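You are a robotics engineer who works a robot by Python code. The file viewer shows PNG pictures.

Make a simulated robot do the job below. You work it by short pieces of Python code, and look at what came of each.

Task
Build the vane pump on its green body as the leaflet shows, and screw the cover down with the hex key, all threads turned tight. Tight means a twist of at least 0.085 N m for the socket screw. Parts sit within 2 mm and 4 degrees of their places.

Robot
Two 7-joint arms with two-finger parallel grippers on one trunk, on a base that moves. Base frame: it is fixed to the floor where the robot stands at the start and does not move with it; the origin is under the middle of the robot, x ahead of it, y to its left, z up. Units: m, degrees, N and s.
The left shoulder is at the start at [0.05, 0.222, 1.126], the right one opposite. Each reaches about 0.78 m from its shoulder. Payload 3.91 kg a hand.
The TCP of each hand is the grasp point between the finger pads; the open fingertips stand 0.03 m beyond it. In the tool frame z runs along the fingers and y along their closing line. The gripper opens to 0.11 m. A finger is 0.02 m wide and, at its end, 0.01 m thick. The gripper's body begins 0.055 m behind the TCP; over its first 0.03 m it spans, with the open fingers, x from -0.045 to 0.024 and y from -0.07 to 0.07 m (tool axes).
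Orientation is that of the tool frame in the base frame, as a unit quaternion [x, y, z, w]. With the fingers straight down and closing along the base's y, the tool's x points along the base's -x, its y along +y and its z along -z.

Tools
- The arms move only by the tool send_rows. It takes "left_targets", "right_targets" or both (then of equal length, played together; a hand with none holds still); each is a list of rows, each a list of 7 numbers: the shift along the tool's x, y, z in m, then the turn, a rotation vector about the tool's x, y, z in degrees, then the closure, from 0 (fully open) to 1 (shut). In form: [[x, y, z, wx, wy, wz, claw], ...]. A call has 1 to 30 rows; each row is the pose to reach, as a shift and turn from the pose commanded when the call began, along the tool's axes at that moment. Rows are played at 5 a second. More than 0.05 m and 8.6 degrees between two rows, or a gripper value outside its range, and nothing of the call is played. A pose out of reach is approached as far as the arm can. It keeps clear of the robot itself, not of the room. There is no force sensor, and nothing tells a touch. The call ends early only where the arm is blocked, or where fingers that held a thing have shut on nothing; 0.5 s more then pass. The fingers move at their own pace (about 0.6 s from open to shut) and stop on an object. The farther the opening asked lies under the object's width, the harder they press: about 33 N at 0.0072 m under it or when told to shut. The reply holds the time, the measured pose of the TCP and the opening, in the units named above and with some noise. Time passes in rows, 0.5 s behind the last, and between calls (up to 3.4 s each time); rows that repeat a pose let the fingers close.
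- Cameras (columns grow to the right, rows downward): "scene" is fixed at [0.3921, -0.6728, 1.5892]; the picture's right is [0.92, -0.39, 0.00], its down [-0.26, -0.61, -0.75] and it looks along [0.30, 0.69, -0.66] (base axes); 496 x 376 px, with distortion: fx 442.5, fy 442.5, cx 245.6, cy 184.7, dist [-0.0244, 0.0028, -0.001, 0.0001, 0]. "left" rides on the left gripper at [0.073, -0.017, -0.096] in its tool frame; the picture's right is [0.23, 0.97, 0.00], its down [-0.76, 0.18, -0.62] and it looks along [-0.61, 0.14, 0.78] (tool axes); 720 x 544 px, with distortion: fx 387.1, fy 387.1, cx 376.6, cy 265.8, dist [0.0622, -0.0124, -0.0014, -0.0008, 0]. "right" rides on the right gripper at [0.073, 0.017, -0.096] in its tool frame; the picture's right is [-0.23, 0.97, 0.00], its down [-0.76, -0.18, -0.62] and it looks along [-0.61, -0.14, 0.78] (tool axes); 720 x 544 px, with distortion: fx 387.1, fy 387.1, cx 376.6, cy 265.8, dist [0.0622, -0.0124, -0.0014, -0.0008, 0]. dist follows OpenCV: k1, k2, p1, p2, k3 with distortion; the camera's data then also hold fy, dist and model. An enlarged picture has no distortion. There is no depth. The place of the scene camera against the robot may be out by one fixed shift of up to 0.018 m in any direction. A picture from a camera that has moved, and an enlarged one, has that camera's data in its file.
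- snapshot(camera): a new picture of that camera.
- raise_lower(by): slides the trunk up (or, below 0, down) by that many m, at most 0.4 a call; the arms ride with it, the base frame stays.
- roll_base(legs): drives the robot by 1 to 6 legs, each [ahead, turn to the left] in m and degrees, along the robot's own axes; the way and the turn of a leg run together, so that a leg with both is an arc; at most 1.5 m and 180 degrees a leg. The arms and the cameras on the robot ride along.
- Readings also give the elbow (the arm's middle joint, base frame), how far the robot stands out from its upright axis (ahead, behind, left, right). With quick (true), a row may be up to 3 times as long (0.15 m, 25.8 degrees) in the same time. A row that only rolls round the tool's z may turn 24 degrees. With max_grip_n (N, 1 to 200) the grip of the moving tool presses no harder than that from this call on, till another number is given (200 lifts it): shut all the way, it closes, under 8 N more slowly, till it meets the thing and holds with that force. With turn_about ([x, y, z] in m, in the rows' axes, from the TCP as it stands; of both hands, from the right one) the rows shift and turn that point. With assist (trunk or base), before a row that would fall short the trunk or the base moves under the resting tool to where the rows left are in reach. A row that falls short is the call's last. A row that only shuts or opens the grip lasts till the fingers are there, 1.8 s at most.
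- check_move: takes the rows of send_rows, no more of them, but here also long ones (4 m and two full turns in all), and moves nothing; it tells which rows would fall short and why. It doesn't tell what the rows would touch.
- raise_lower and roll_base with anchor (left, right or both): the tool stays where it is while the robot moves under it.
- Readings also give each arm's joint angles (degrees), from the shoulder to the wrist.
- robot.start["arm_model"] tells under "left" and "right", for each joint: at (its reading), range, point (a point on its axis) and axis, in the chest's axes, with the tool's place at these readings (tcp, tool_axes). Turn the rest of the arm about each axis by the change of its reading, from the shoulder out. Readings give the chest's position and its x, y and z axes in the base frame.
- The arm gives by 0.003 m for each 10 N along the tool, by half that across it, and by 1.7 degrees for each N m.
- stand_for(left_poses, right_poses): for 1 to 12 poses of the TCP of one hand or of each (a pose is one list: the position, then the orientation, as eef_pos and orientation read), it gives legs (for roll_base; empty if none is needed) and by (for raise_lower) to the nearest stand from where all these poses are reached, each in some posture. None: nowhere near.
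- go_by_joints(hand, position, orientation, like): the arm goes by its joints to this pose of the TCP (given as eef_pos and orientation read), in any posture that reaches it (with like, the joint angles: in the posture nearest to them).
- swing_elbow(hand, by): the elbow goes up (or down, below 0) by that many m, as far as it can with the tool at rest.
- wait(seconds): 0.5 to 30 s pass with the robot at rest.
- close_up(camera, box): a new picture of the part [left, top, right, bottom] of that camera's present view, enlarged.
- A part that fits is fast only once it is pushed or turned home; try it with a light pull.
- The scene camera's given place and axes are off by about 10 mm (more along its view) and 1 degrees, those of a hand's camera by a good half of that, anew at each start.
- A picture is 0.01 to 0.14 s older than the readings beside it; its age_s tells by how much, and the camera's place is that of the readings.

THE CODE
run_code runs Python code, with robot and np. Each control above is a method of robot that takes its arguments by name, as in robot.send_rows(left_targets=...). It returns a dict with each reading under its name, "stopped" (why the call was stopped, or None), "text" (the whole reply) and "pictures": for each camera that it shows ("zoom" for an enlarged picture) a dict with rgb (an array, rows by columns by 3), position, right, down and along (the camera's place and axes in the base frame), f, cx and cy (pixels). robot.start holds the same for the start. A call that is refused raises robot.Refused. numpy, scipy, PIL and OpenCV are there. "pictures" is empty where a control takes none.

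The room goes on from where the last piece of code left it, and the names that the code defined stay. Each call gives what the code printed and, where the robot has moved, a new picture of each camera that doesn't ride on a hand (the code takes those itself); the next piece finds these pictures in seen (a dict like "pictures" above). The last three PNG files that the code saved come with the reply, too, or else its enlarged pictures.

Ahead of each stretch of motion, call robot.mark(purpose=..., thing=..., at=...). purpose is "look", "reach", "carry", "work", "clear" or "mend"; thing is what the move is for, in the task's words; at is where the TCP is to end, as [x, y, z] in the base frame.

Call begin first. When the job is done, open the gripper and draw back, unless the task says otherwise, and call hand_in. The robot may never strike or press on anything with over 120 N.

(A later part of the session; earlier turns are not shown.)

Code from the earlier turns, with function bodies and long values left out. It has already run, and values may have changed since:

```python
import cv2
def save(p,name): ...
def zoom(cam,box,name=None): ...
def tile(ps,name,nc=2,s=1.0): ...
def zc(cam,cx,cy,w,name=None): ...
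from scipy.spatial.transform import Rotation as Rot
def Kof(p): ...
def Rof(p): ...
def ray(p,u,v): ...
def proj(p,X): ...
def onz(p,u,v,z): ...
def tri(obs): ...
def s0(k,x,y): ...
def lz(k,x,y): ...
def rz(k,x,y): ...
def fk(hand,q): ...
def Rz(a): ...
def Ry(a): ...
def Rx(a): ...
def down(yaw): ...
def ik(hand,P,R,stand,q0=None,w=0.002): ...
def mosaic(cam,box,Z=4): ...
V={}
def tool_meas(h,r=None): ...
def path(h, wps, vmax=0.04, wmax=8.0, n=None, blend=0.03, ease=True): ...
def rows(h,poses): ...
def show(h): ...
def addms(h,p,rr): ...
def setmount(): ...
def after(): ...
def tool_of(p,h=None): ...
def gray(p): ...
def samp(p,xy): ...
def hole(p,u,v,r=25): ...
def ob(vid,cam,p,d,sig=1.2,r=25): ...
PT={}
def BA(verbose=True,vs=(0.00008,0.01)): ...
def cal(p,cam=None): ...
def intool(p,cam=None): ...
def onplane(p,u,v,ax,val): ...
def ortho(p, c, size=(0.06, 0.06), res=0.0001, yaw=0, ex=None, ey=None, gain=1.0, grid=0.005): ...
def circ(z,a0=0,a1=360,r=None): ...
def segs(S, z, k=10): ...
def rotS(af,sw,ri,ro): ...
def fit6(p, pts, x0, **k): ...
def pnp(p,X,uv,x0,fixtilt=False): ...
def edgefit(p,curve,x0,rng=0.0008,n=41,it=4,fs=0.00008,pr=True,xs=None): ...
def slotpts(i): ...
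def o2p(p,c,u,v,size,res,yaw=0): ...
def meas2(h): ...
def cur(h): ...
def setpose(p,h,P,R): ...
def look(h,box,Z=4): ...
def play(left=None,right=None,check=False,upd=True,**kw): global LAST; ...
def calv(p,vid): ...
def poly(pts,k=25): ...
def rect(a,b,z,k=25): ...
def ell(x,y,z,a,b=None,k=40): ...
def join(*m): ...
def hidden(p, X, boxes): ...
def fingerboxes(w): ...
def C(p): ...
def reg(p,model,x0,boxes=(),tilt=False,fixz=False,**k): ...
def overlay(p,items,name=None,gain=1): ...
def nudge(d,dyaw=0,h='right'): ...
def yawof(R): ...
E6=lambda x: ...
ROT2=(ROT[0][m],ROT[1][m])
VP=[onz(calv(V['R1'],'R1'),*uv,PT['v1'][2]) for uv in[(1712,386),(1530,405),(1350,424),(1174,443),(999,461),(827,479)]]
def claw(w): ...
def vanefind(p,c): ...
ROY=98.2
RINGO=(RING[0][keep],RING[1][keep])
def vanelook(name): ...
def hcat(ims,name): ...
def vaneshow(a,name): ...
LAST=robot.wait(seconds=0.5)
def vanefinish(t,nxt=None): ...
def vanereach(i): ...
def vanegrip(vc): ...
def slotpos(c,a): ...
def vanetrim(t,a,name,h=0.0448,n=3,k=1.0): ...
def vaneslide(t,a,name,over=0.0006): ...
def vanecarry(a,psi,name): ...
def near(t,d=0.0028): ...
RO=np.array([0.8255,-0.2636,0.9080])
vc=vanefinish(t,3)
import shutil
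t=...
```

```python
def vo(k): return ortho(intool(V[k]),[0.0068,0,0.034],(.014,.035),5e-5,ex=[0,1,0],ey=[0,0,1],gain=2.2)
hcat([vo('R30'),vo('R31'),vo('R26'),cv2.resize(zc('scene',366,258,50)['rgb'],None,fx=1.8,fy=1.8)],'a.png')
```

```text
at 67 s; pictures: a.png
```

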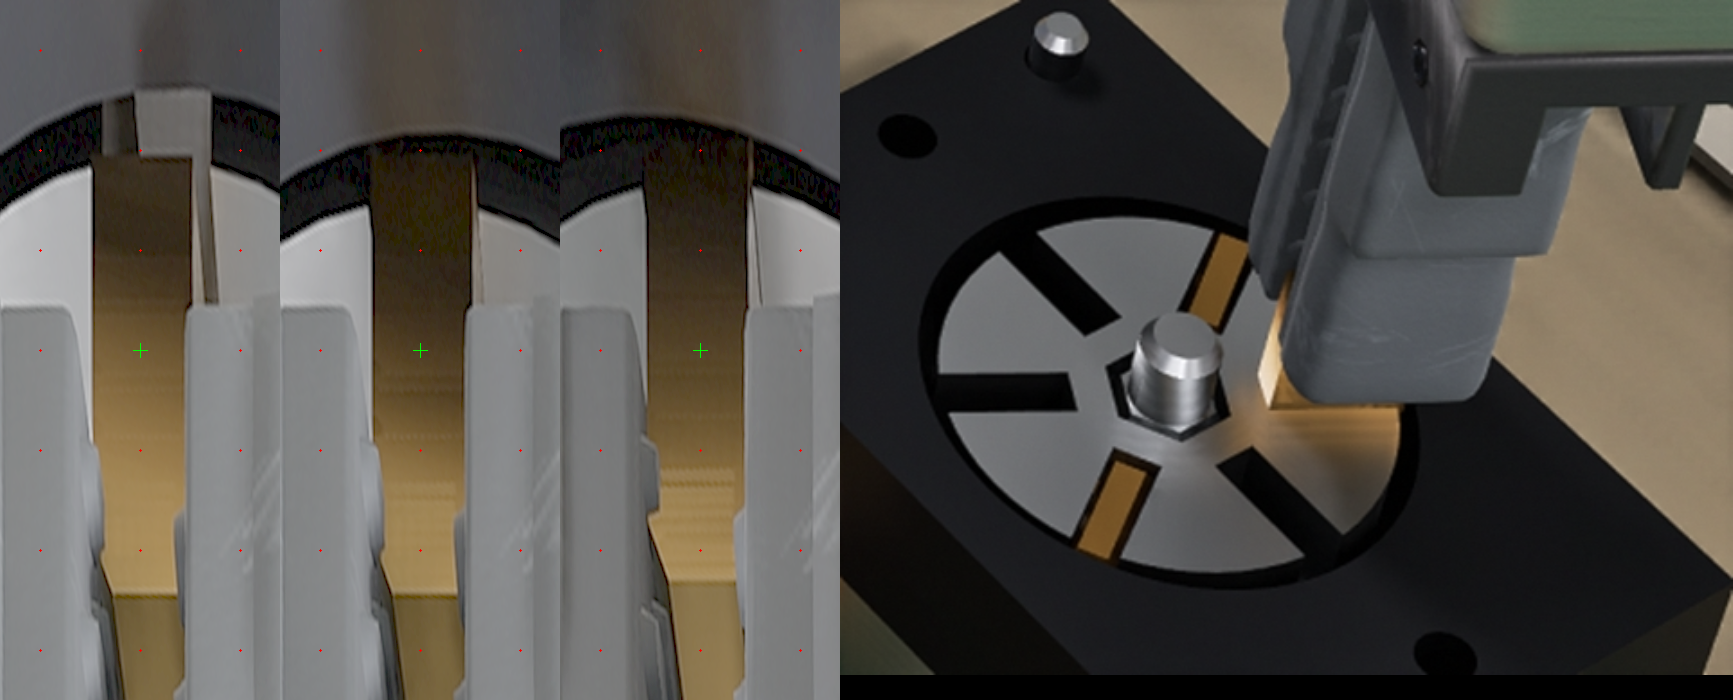

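```python
RO=np.array([0.8250,-0.2636,0.9080])
vc=vanefinish(t,2);shutil.copy('a.png','b.png');assert np.linalg.norm(vc-VP[2])<0.003
vanegrip(vc);t=vanecarry(158.2,-202.2,'R32')
if near(t):
    t=vaneslide(t,158.2,'R33');hcat([vo('R32'),vo('R33'),cv2.resize(zc('scene',362,258,50)['rgb'],None,fx=1.5,fy=1.5)],'a.png')
```

```text
t 67.7 stopped None ["right joints allow a turn about the tool's z of: [130.0, -210.0]"]
right P [ 0.8413 -0.2712  0.9393] ypr [158.34  -0.07   0.08] w 0.0137 q [96.9, 50.1, -104.0, 51.4, -81.0, 85.7, 37.3]
   meas-aim mm [ 0.11  0.23 -0.51] deg [ 0.1  -0.22 -0.14]
t 71.1 stopped None ["right joints allow a turn about the tool's z of: [80.0, -260.0]"]
right P [0.5795 0.1242 0.9245] ypr [-172.1    -0.1    -0.12] w 0.0241 q [99.5, 15.2, -102.7, 99.9, -82.7, 78.8, 90.3]
   meas-aim mm [ 1.53  0.08 -0.72] deg [-0.17 -0.14 -0.21]
vane top width 3.3000000000000003
[0.5786 0.1235 0.8821] [ 0.0003 -0.0012  0.    ]
t 72.6 stopped None ["right joints allow a turn about the tool's z of: [80.0, -260.0]"]
right P [0.5786 0.1231 0.905 ] ypr [-171.92    0.1    -0.05] w 0.0038 q [97.4, 15.1, -104.1, 99.9, -84.7, 76.9, 90.3]
   meas-aim mm [-0.  -0.8  0.3] deg [-0.11  0.24  0.07]
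t 76.2 stopped None ["right joints allow a turn about the tool's z of: [120.0, -220.0]"]
right P [ 0.8075 -0.257   0.9541] ypr [157.76  -0.12   0.19] w 0.0038 q [102.7, 56.7, -107.5, 67.4, -80.8, 86.1, 46.7]
   meas-aim mm [-0.56 -0.33 -0.91] deg [ 0.29 -0.18 -0.06]
fit [ 0.82494 -0.26282  0.90859 96.808  ] med res mm 0.035
fit [ 0.82494 -0.26267  0.90947  8.19456] med res mm 0.018
slot in tool mm [-0.06 -1.39 45.47] yaw err -0.95
t 77.4 stopped None ["right joints allow a turn about the tool's z of: [120.0, -220.0]"]
right P [ 0.8082 -0.2552  0.951 ] ypr [157.76  -0.12   0.19] w 0.0038 q [102.4, 56.2, -107.5, 67.1, -80.8, 86.0, 46.9]
   meas-aim mm [ 0.55 -0.2   0.68] deg [-0.02 -0.09 -0.09]
aimed slot z 42.4
fit [ 0.8249  -0.26287  0.90704 96.3042 ] med res mm 0.035
fit [ 0.82474 -0.26308  0.90793  8.31799] med res mm 0.019
slot in tool mm [-0.07  0.46 43.95] yaw err -1.45
at 77 s; pictures: scene, b.png, a.png
```

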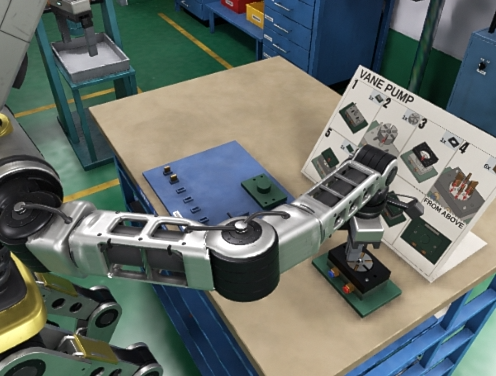

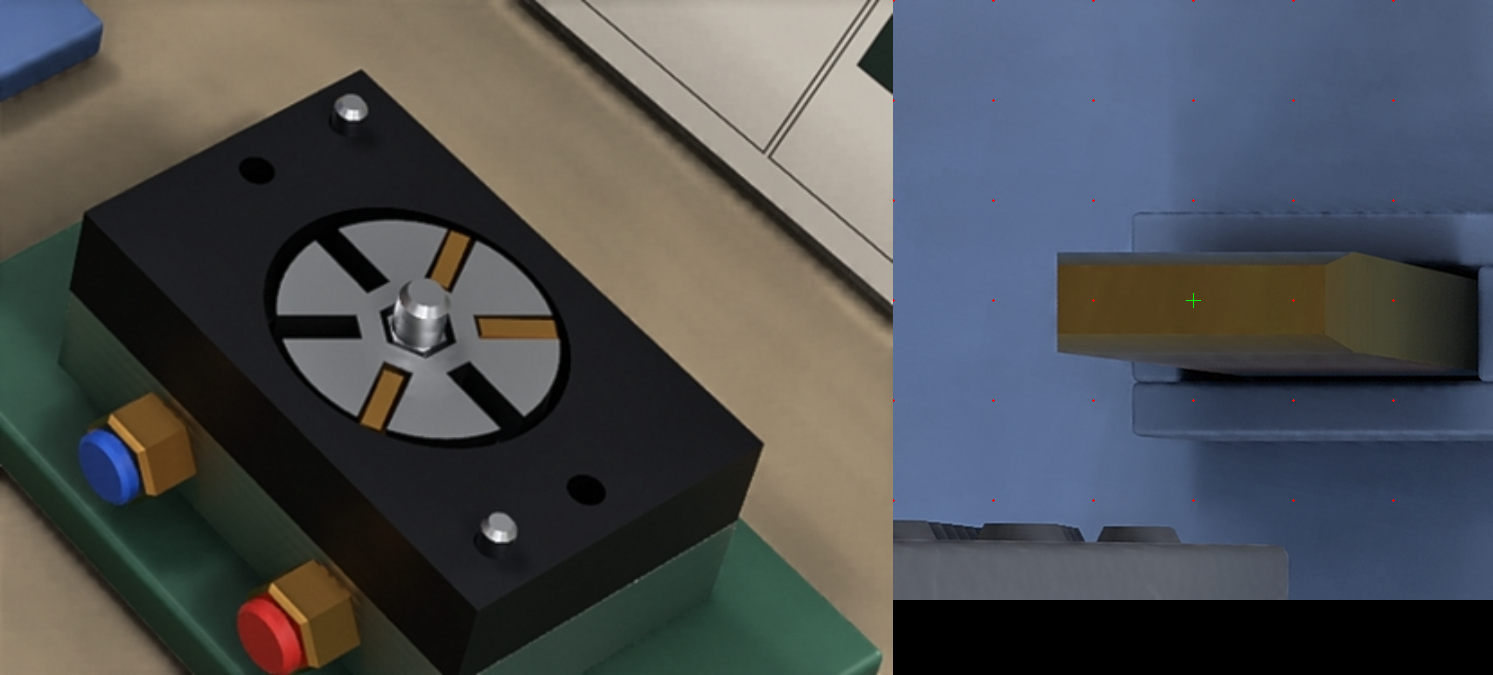

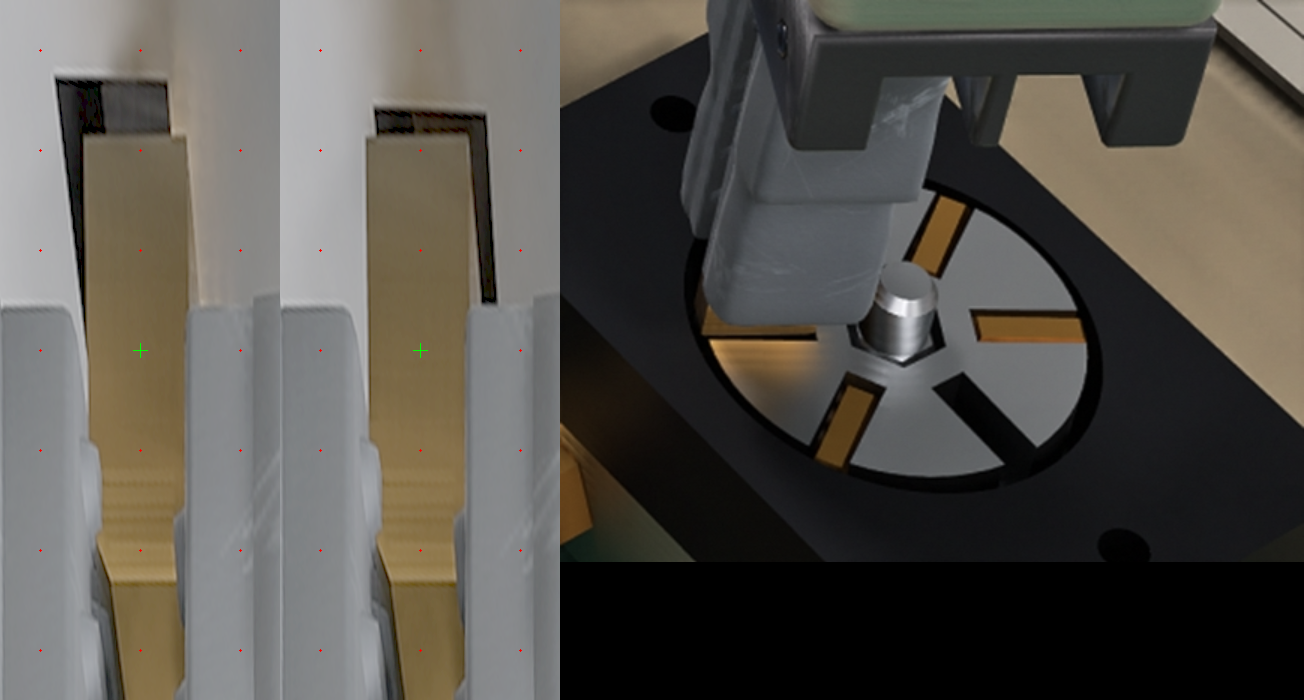

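```python
P,R=cur('right');Rn=Rz(-1.3)@R
robot.mark(purpose='mend',thing='vane',at=(t+[0,0,0.032]).tolist())
play(right=[(P+R@[0,0.0002,-0.0018],Rn,1),(P+R@[0,0.0006,-0.0018],Rn,1),(P+R@[0,0.0008,-0.0012],Rn,1),(P+R@[0,0.001,-0.0004],Rn,1)],upd=False)
t=vaneshow(158.2,'R34');hcat([vo('R33'),vo('R34'),cv2.resize(zc('scene',362,258,50)['rgb'],None,fx=1.5,fy=1.5)],'a.png')
```

```text
t 78.4 stopped None ["right joints allow a turn about the tool's z of: [120.0, -220.0]"]
right P [ 0.8078 -0.2562  0.9514] ypr [156.46  -0.13   0.19] w 0.0038 q [102.4, 56.3, -107.5, 67.2, -80.9, 86.0, 48.0]
   meas-aim mm [0.45 1.28 0.22] deg [-0.08 -0.01  0.25]
fit [ 0.82469 -0.26369  0.90764 96.01466] med res mm 0.035
fit [ 0.82451 -0.26385  0.90849  8.05402] med res mm 0.017
slot in tool mm [ 0.05  0.2  43.76] yaw err -0.44
at 78 s; pictures: scene, a.png
```

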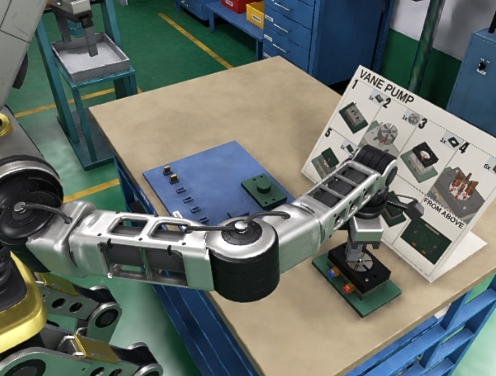

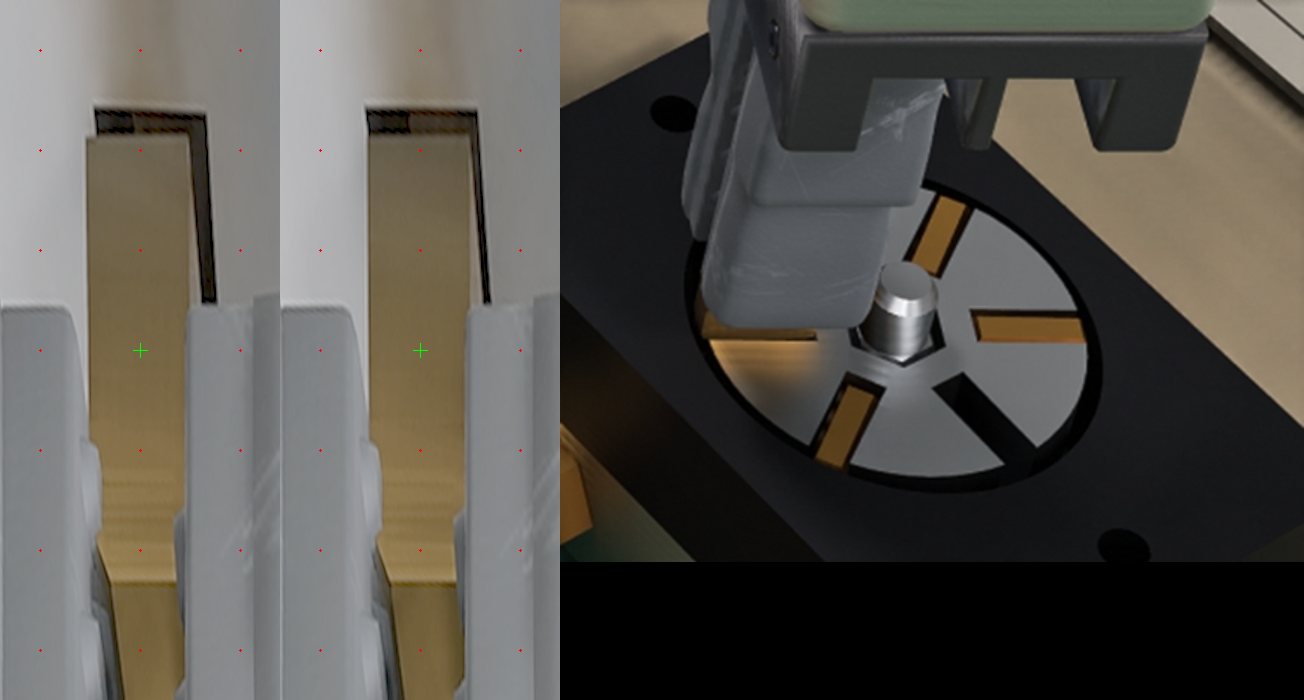

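```python
P,R=cur('right');Rn=Rz(-0.2)@R
play(right=[(P+R@[0,0.0003,-0.0003],Rn,1),(P+R@[0,0.0006,-0.0001],Rn,1),(P+R@[0,0.0007,0.0004],Rn,1)],upd=False)
t=vaneshow(158.2,'R35');hcat([vo('R34'),vo('R35'),cv2.resize(zc('scene',362,258,50)['rgb'],None,fx=1.5,fy=1.5)],'a.png')
```

```text
t 79.1 stopped None ["right joints allow a turn about the tool's z of: [120.0, -220.0]"]
right P [ 0.8075 -0.2568  0.951 ] ypr [156.26  -0.13   0.19] w 0.0038 q [102.4, 56.5, -107.5, 67.4, -80.9, 85.9, 48.5]
   meas-aim mm [0.23 0.34 1.1 ] deg [-0.04  0.02 -0.18]
fit [ 0.82475 -0.26357  0.90736 96.59885] med res mm 0.035
fit [ 0.82465 -0.26362  0.90825  8.36062] med res mm 0.018
slot in tool mm [ 0.05 -0.44 43.63] yaw err 0.34
at 79 s; pictures: scene, a.png
```

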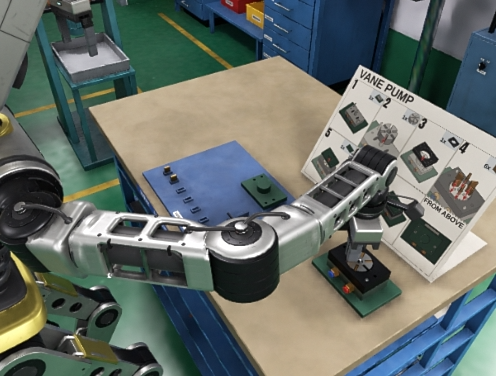

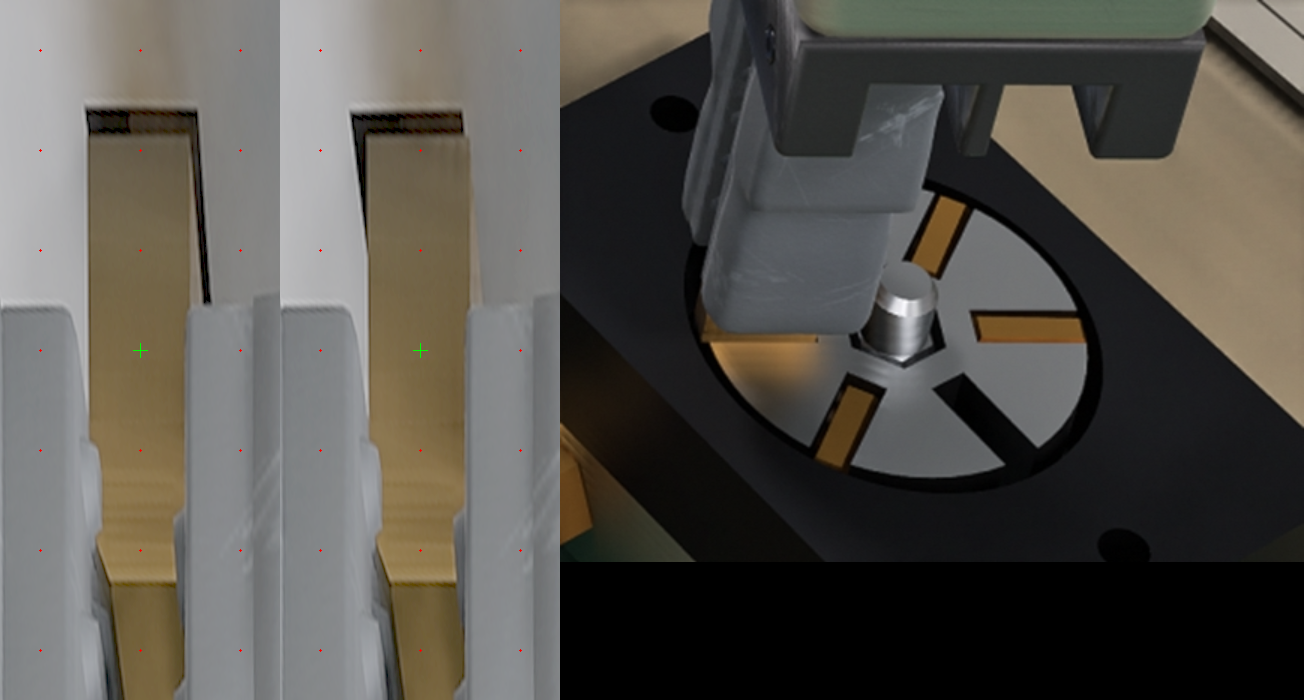

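```python
def about(P,R,piv,d,rv):
    Rn=R@Rot.from_rotvec(rv,degrees=True).as_matrix();return P+R@(np.array(piv)+d)-Rn@piv,Rn
P,R=cur('right');piv=np.array([0,0,0.0438]);FR=(P,R)
st=[((-0.0002,0.0003,-0.0006),-2),((-0.0004,0.0006,-0.0003),-4),((-0.0004,0.0001,0.0005),-4),((-0.0004,-0.0005,0.0008),-4),((-0.0004,-0.0011,0.0011),-4),((-0.0004,-0.0011,0.0018),-3)]
play(right=[about(P,R,piv,d,[a,0,0])+(1,) for d,a in st],upd=False)
t=vaneshow(158.2,'R36');hcat([vo('R35'),vo('R36'),cv2.resize(zc('scene',362,258,50)['rgb'],None,fx=1.5,fy=1.5)],'a.png')
```

```text
t 80.7 stopped None ["right joints allow a turn about the tool's z of: [120.0, -220.0]"]
right P [ 0.8085 -0.2535  0.9491] ypr [156.28   1.08  -2.56] w 0.0038 q [102.2, 54.3, -108.3, 66.2, -82.1, 87.5, 49.5]
   meas-aim mm [ 0.1   1.13 -1.2 ] deg [-0.17  0.12 -0.15]
fit [ 0.82546 -0.26351  0.90841 96.13067] med res mm 0.038
fit [ 0.82534 -0.26356  0.90924  8.45301] med res mm 0.019
slot in tool mm [ 1.08  0.32 40.8 ] yaw err -0.15
at 81 s; pictures: scene, a.png
```

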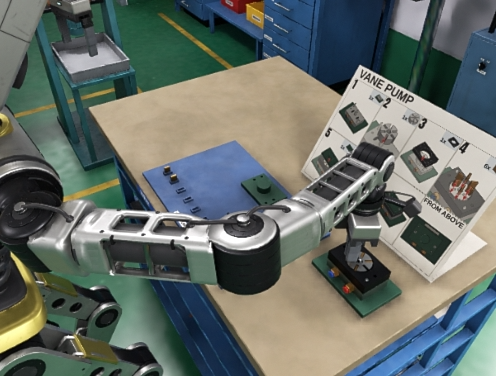

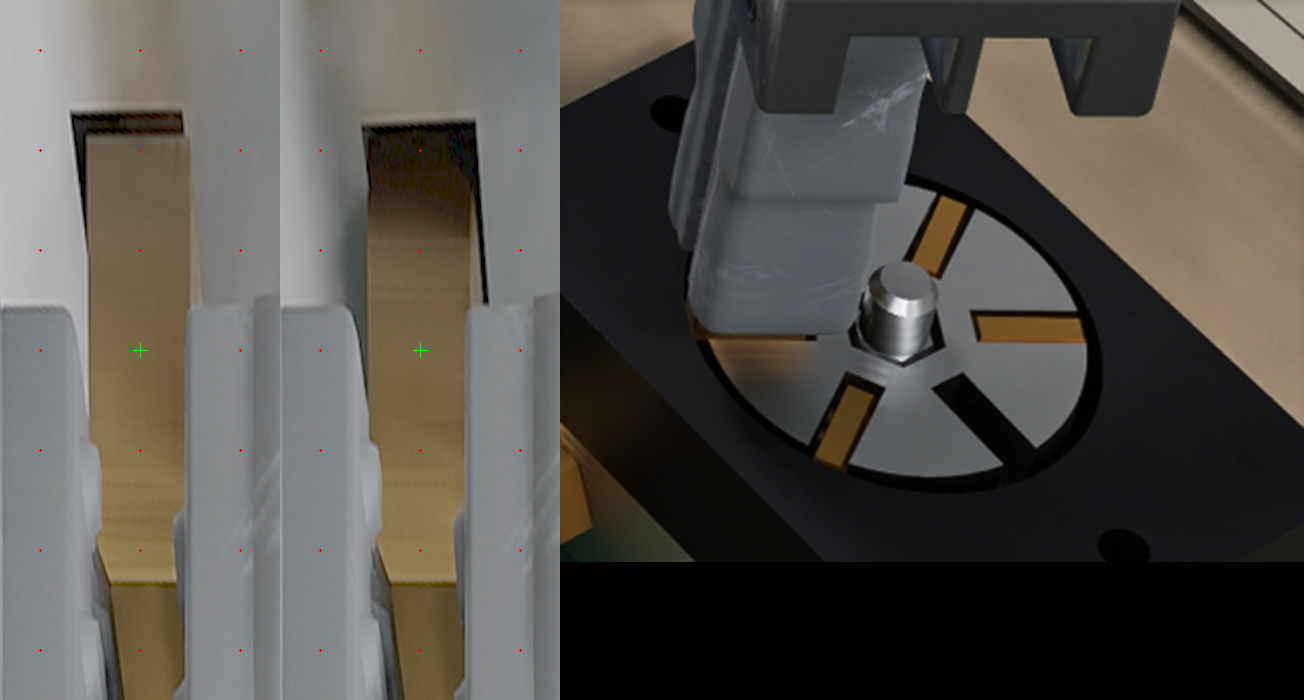

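```python
Rn=down(157.9);o=t+Rn@[-0.0004,0.0006,0];G=o+[0,0,0.0319]
robot.mark(purpose='carry',thing='vane',at=G.tolist())
play(right=[(t+Rn@[-0.0005,0.0001,0]+[0,0,0.0395],down(156.8),1),(o+[0,0,0.035],Rn,1),(G,Rn,1),(G,Rn,claw(0.014))],upd=False)
t=vaneshow(158.2,'R37')
vc=vanereach(1)
```

```text
t 81.8 stopped None ["right joints allow a turn about the tool's z of: [120.0, -220.0]"]
right P [ 0.808  -0.2565  0.9403] ypr [157.9   0.   -0. ] w 0.0137 q [100.9, 56.4, -107.4, 67.4, -81.3, 84.7, 46.5]
   meas-aim mm [ 0.31  1.3  -0.36] deg [ 0.06 -0.15  0.36]
fit [ 0.82502 -0.26402  0.90787 96.12373] med res mm 0.037
fit [ 0.82495 -0.26388  0.90858  7.67856] med res mm 0.036
slot in tool mm [ 0.19  0.03 32.44] yaw err -1.78
t 85.3 stopped None ["right joints allow a turn about the tool's z of: [80.0, -260.0]"]
right P [0.5717 0.1646 0.9254] ypr [-171.82   -0.08   -0.05] w 0.0239 q [98.4, 7.7, -101.5, 92.9, -82.1, 79.5, 90.6]
   meas-aim mm [-0.99  0.7   0.37] deg [-0.07 -0.11  0.19]
vane top width 3.3000000000000003
[0.5727 0.1637 0.8821] [-0.     -0.0008  0.    ]
at 85 s; pictures: scene, a.png
```

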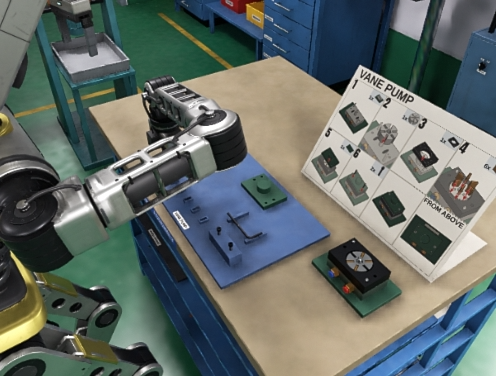

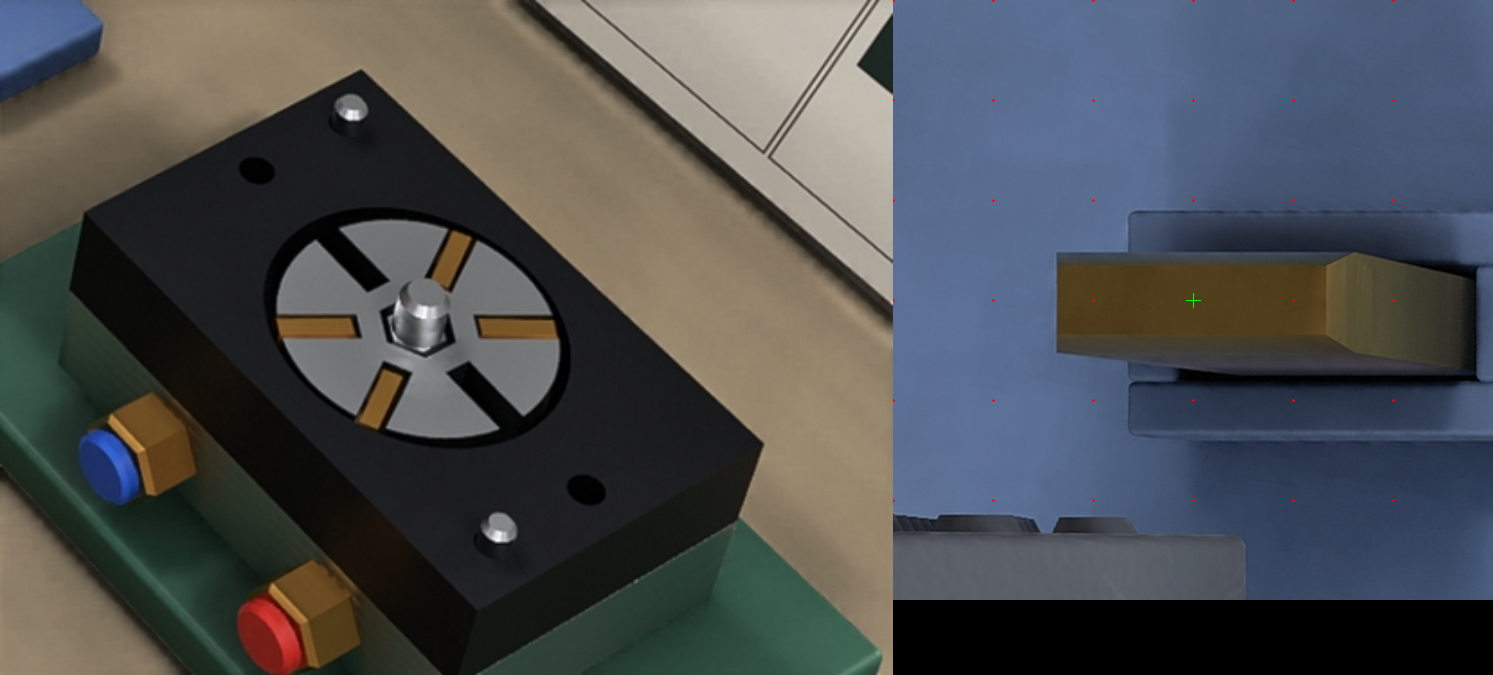

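```python
def tipat(pt,yaw,al,piv=(0,0,0.0438)):
    R=down(yaw)@Rx(al);return np.array(pt)-R@np.array(piv),R
def vanecarry2(a,psi,s,name):
    P,R=cur('right');G,Rg=tipat(slotpos(RO,a-1.2)+down(psi)@[0,-s*0.0008,-0.003],psi,4*s)
    u=(P-G)*[1,1,0];u/=np.linalg.norm(u)
    robot.mark(purpose='carry',thing='vane',at=(slotpos(RO,a)+[0,0,0.032]).tolist())
    play(right=path('right',[(P+[0,0,0.03],R,None,0.02),(P-u*0.05+[0,0,0.07],Rz(10)@R),(G+u*0.008+[0,0,0.026],Rg),(G,Rg,None,0.012)],vmax=0.042))
    assert 0.003<LAST['right_gripper_width']<0.0052
    t=vaneshow(a,name);P,R=cur('right');assert np.linalg.norm((t-P-R@piv)[:2])<0.0035
    Ru=down(psi)
    st=[(-0.8,-0.8,4),(-0.8,0.5,4),(-0.2,1.0,4),(0.4,1.3,4),(0.9,1.7,4),(0.9,2.6,3)]
    play(right=[tipat(t+Ru@[0,s*y/1000,z/1000],psi,s*al)+(1,) for y,z,al in st],upd=False)
    t=vaneshow(a,name+'b');hcat([vo(name),vo(name+'b'),cv2.resize(zc('scene',362,258,50)['rgb'],None,fx=1.5,fy=1.5)],'a.png');return t
vanegrip(vc);t=vanecarry2(98.2,-83.0,-1,'R38')
```

```text
t 86.8 stopped None ["right joints allow a turn about the tool's z of: [80.0, -260.0]"]
right P [0.5722 0.1634 0.9047] ypr [-171.91    0.14    0.09] w 0.0035 q [96.3, 7.9, -102.9, 92.7, -84.0, 77.5, 90.4]
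   meas-aim mm [-1.   -0.56 -0.19] deg [0.2  0.34 0.08]
t 90.5 stopped None ["right joints allow a turn about the tool's z of: [240.0, -100.0]"]
right P [ 0.8215 -0.2462  0.9546] ypr [-82.92  -3.82   0.48] w 0.0035 q [97.5, 56.1, -98.5, 67.2, -86.4, 85.9, -71.1]
   meas-aim mm [ 1.12 -0.68 -0.07] deg [-0.02  0.2   0.08]
fit [ 0.82514 -0.26253  0.90766 96.55472] med res mm 0.014
fit [ 0.82491 -0.26208  0.90839  8.25056] med res mm 0.008
slot in tool mm [ 1.74 -1.39 46.99] yaw err -0.52
t 92.0 stopped None ["right joints allow a turn about the tool's z of: [240.0, -100.0]"]
right P [ 0.8199 -0.2446  0.9488] ypr [-82.99  -2.98   0.37] w 0.0035 q [97.7, 55.8, -100.4, 67.4, -85.6, 85.0, -70.7]
   meas-aim mm [0.71 1.54 1.06] deg [-0.09 -0.14  0.03]
fit [ 0.82476 -0.26344  0.90745 97.3502 ] med res mm 0.015
fit [ 0.82467 -0.26294  0.90852  8.17224] med res mm 0.013
slot in tool mm [-0.86  0.29 41.42] yaw err 0.34
at 92 s; pictures: scene, a.png
```

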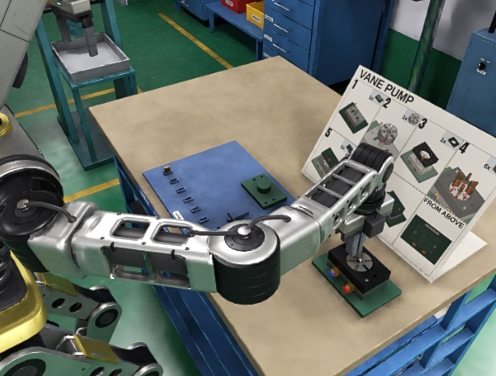

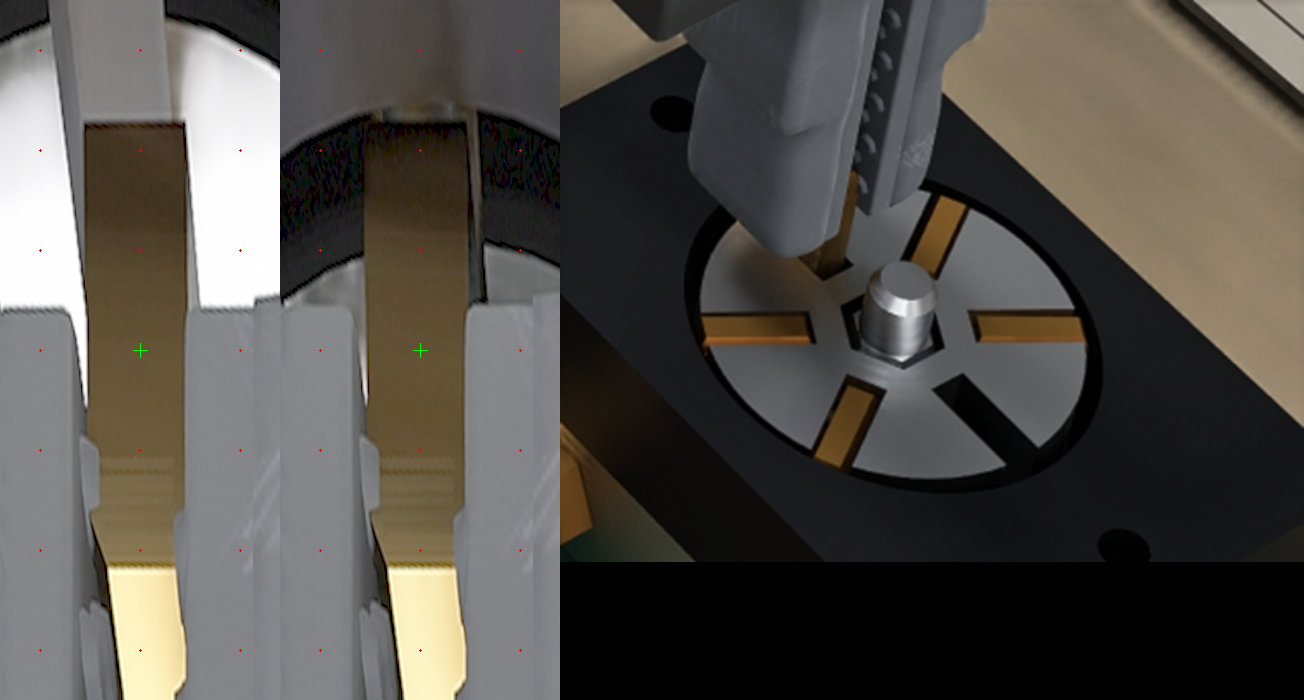

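```python
def vanefinish2(t,psi,dx=0,dy=0):
    Rn=down(psi);o=t+Rn@[dx,dy,0];G=o+[0,0,0.0319]
    robot.mark(purpose='carry',thing='vane',at=G.tolist())
    play(right=[(o+[0,0,0.0395],Rn,1),(o+[0,0,0.035],Rn,1),(G,Rn,1),(G,Rn,claw(0.014))],upd=False)
vanefinish2(t,-82.6,-0.0004,0.0002)
vc=vanereach(0);shutil.copy('a.png','b.png');assert np.linalg.norm(vc-VP[0])<0.003
vanegrip(vc);t=vanecarry2(-81.8,-82.5,1,'R39')
```

```text
t 93.1 stopped None ["right joints allow a turn about the tool's z of: [240.0, -90.0]"]
right P [ 0.8227 -0.2456  0.9394] ypr [-82.6   0.   -0. ] w 0.0136 q [96.2, 53.1, -100.4, 62.1, -84.0, 86.9, -73.5]
   meas-aim mm [-0.18  0.79  0.51] deg [ 0.19  0.1  -0.25]
t 96.7 stopped None ["right joints allow a turn about the tool's z of: [80.0, -260.0]"]
right P [0.566  0.2046 0.925 ] ypr [-172.18   -0.26   -0.07] w 0.027 q [98.0, -0.2, -101.1, 84.1, -81.1, 80.1, 90.1]
   meas-aim mm [-1.14  1.03 -0.13] deg [-0.08 -0.34 -0.29]
vane top width 3.35
[0.567  0.203  0.8821] [-0.0001 -0.0012  0.    ]
t 98.2 stopped None ["right joints allow a turn about the tool's z of: [80.0, -260.0]"]
right P [0.5673 0.2025 0.9047] ypr [-171.89    0.06    0.03] w 0.0039 q [95.8, 0.2, -102.6, 83.9, -82.6, 78.1, 89.3]
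   meas-aim mm [ 0.53 -1.23 -0.32] deg [0.06 0.13 0.13]
t 102.4 stopped None ["right joints allow a turn about the tool's z of: [250.0, -80.0]"]
right P [ 0.8325 -0.2806  0.9544] ypr [-82.39   4.11  -0.51] w 0.0039 q [95.7, 49.6, -98.0, 48.3, -84.3, 93.8, -84.0]
   meas-aim mm [ 3.42  1.07 -0.33] deg [0.02 0.19 0.12]
fit [ 0.82579 -0.26279  0.90828 97.85602] med res mm 0.032
fit [ 0.82586 -0.26237  0.90917  8.13167] med res mm 0.003
slot in tool mm [ 0.12 -0.9  46.3 ] yaw err 0.24
t 103.9 stopped None ["right joints allow a turn about the tool's z of: [250.0, -90.0]"]
right P [ 0.8315 -0.2806  0.9494] ypr [-82.49   2.97  -0.39] w 0.0039 q [95.3, 51.0, -97.9, 51.1, -84.7, 92.2, -82.7]
   meas-aim mm [-1.58 -0.04 -1.15] deg [-0.08  0.1   0.16]
fit [ 0.82671 -0.26287  0.90846 98.3479 ] med res mm 0.029
fit [ 0.82668 -0.26154  0.91013  7.45932] med res mm 0.12
slot in tool mm [-0.2   0.01 41.02] yaw err 0.84
at 104 s; pictures: scene, b.png, a.png
```

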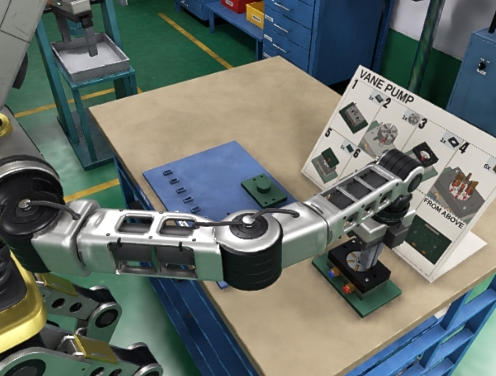

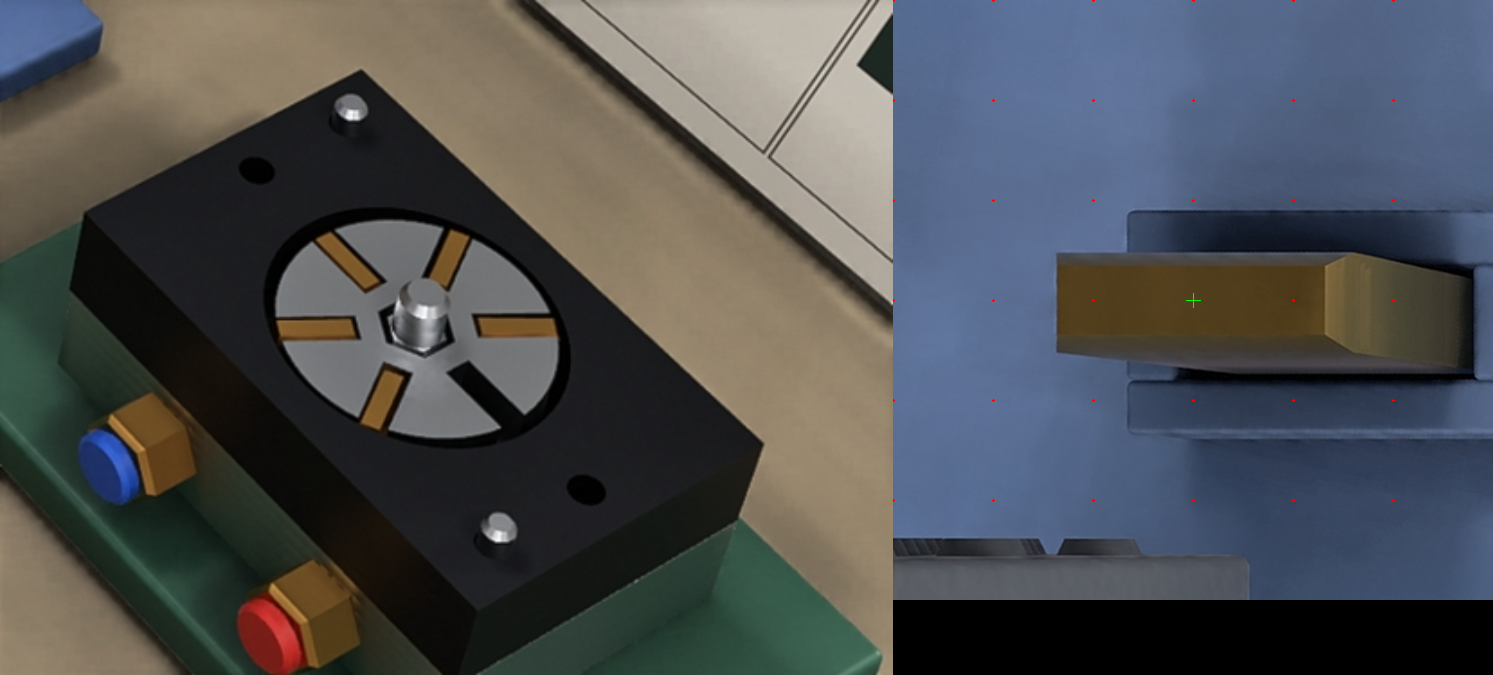

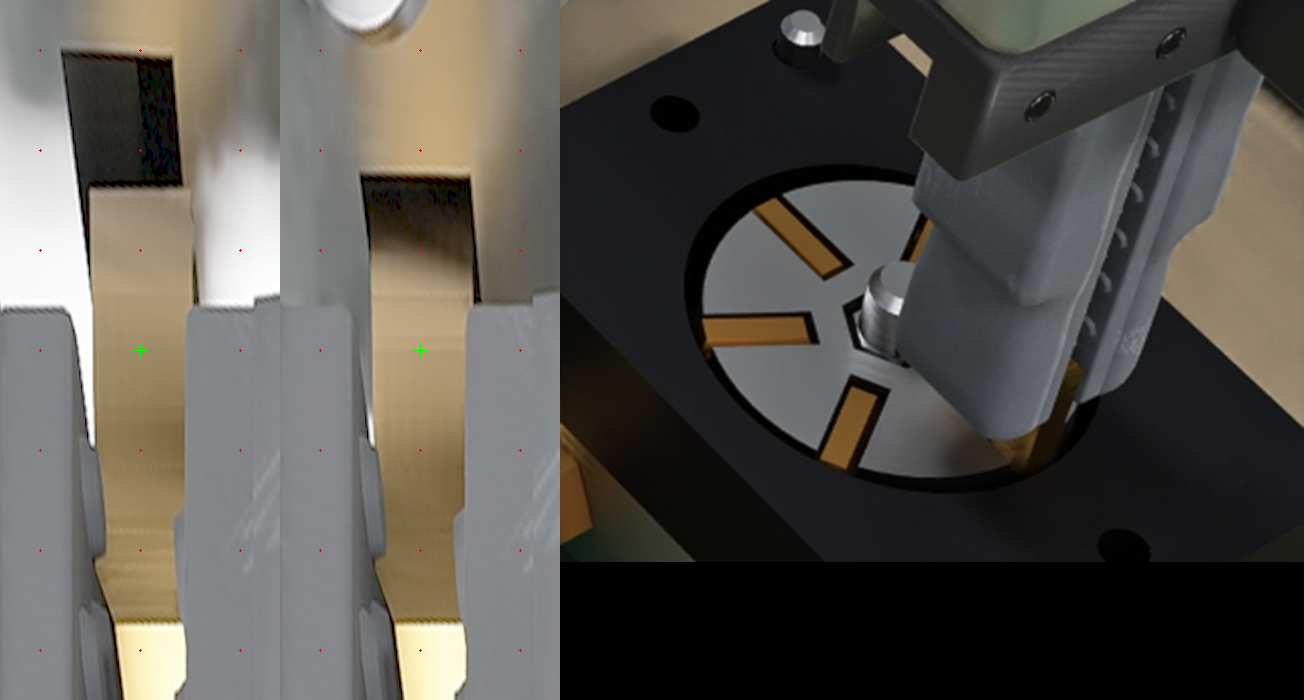

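```python
vanefinish2(t,-82.0,0.0003,-0.0003)
P,R=cur('right');G=P+[-0.002,0.012,0.04]
robot.mark(purpose='clear',thing='vane',at=G.tolist())
play(right=[(P+[0,0,0.012],R,claw(0.025)),(P+[0,0.002,0.028],R,claw(0.05)),(G,R,claw(0.084))])
V['R40']=look('right',[230,20,540,320],5);p=C(V['R40'])
xo=reg(p,ROT2,[*RO,ROY],rng=0.0022,it=3,fixz=True);xo=reg(p,ROT2,xo,rng=0.0007);xr=reg(p,RINGO,xo+[-.0002,.0005,.0006,-89.9],rng=0.0012,it=5)
hcat([ortho(p,xo[:3],(.064,.064),6.25e-5,yaw=xr[3],gain=1.2),cv2.resize(overlay(p,[(RINGO,xr)],None,1.4),None,fx=.6,fy=.6)],'a.png')
CC=np.mean([PT['ch%d'%i] for i in(1,2,3,4)],0);d=PT['ch2']-PT['ch3'];cyaw=np.degrees(np.arctan2(d[1],d[0]))-90;print(CC,cyaw,[Rz(-cyaw)@(PT['ch%d'%i]-CC) for i in(1,2,3,4)])
hcat([ortho(calv(V['R1'],'R1'),CC,(.09,.12),2e-4,yaw=cyaw),ortho(calv(V['R1'],'R1'),CC+[0,0,.016],(.09,.12),2e-4,yaw=cyaw),ortho(calv(V['L1'],'L1'),CC+[0,0,.016],(.09,.12),2e-4,yaw=cyaw)],'b.png')
```

```text
t 105.0 stopped None ["right joints allow a turn about the tool's z of: [250.0, -90.0]"]
right P [ 0.829  -0.2808  0.9404] ypr [-82.   0.  -0.] w 0.0136 q [94.5, 54.4, -97.6, 56.9, -85.6, 88.3, -80.6]
   meas-aim mm [-1.38 -0.46 -0.78] deg [-0.05  0.23  0.1 ]
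t 106.0 stopped None ["right joints allow a turn about the tool's z of: [250.0, -90.0]"]
right P [ 0.827  -0.2687  0.9807] ypr [-81.97   0.05  -0.04] w 0.084 q [98.8, 53.5, -96.5, 57.9, -85.9, 93.4, -78.7]
   meas-aim mm [0.01 0.24 0.72] deg [-0.09  0.12  0.06]
fit [ 0.82597 -0.26265 97.8828 ] med res mm 0.042
fit [ 0.82597 -0.26266  0.90799 97.88226] med res mm 0.039
fit [ 0.82579 -0.26223  0.90899  8.18999] med res mm 0.009
[0.7623 0.0396 0.8721] 8.084925796744201 [array([0.0221, 0.043 , 0.    ]), array([-0.    ,  0.0431,  0.    ]), array([-0.   , -0.043, -0.   ]), array([-0.0221, -0.0431, -0.    ])]
at 106 s; pictures: scene, a.png, b.png
```

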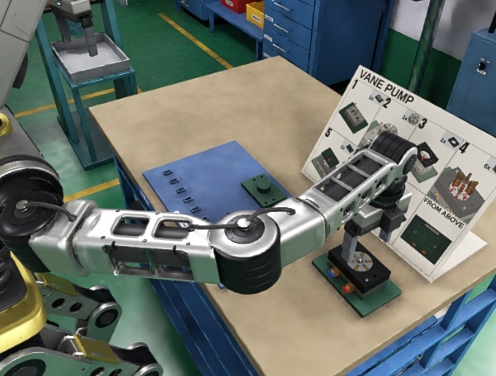

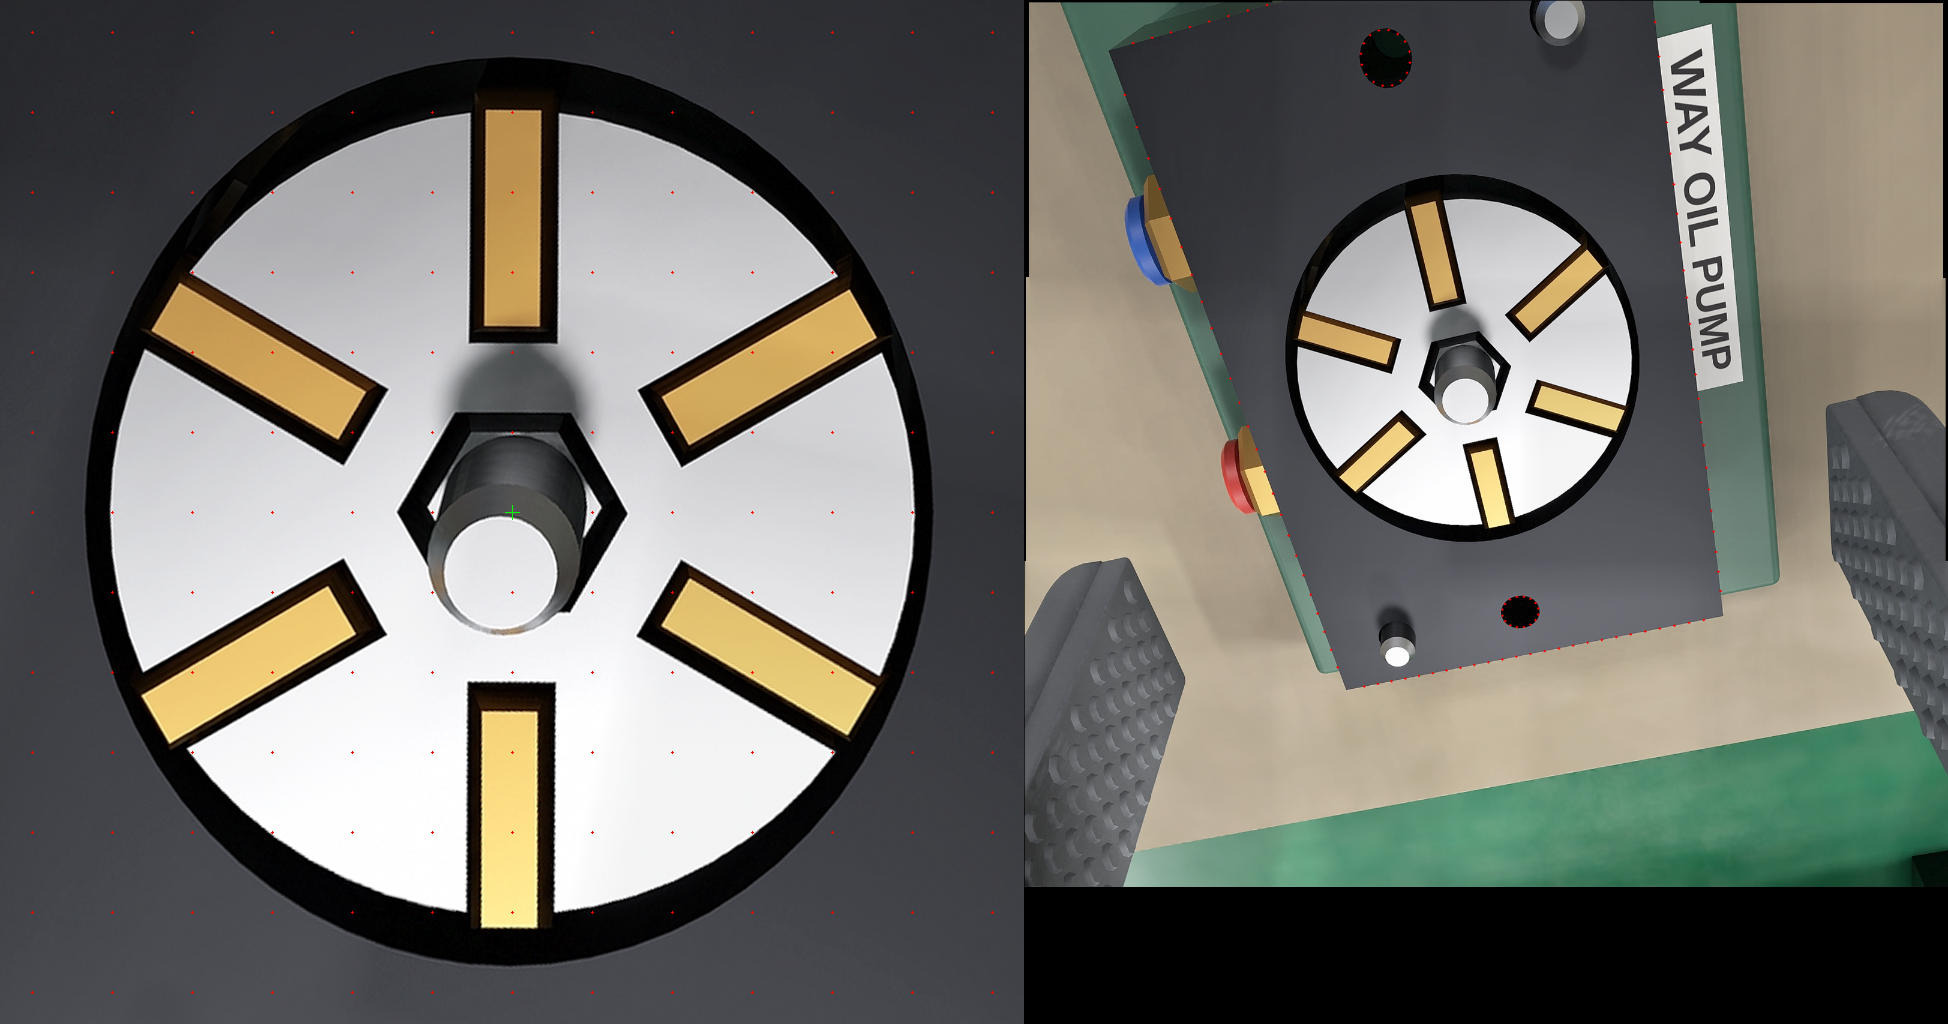

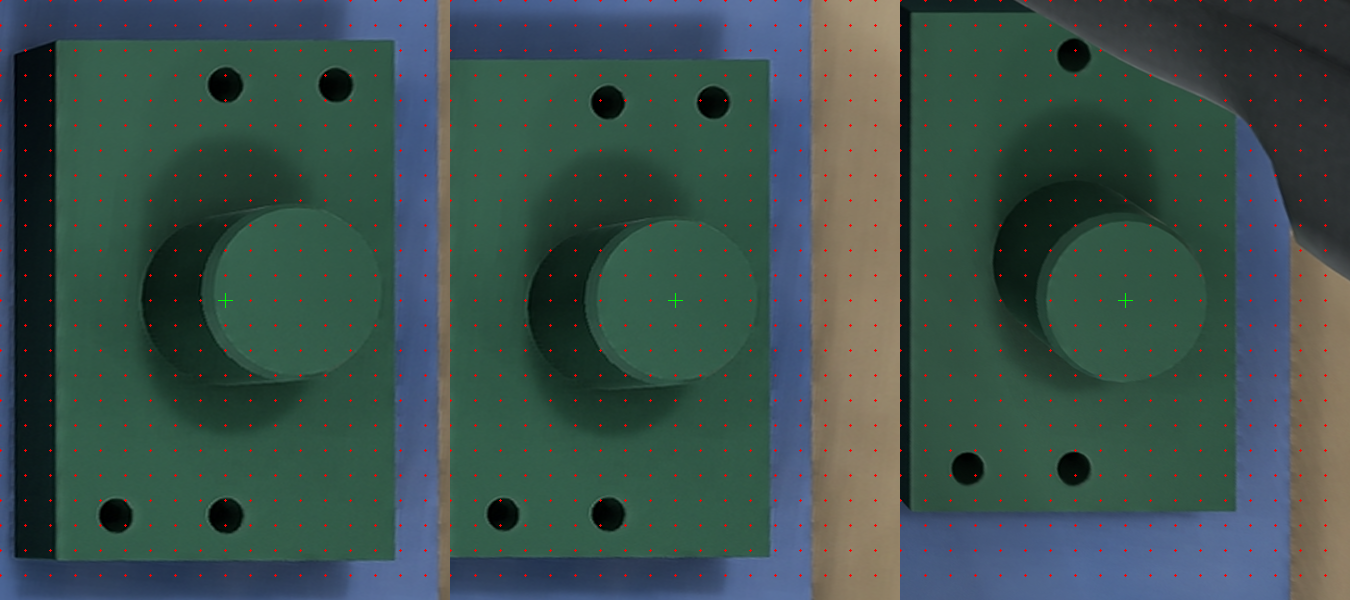

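```python
G=CC+[0,0,0.058]
robot.mark(purpose='reach',thing='cover',at=(CC+[0,0,0.0215]).tolist())
play(right=path('right',[(G+[0.004,-0.02,0.025],down(cyaw-90)),(G,down(cyaw-90),None,0.02)],vmax=0.045))
COVER=join(rect(.0339,.0519,0),*[ell(x,y,0,.0033,k=16) for x,y in[(0,.043),(0,-.043),(.022,.043),(-.022,-.043)]])
V['R41']=look('right',[200,0,580,340],4);p=C(V['R41']);xc=reg(p,COVER,[*CC,cyaw],rng=0.002,it=6)
overlay(p,[(COVER,xc),(rect(.034,.052,-.011),xc)],'a.png',1.3);
```

```text
t 108.3 stopped None ["right joints allow a turn about the tool's z of: [210.0, -130.0]"]
right P [0.7623 0.0396 0.9301] ypr [-81.94   0.08  -0.07] w 0.084 q [93.9, 23.5, -98.0, 69.0, -84.3, 85.4, -37.9]
   meas-aim mm [ 0.   -0.09 -0.13] deg [-0.13  0.15 -0.06]
fit [0.76282 0.03979 0.87255 8.01842] med res mm 0.017
at 108 s; pictures: scene, a.png
```

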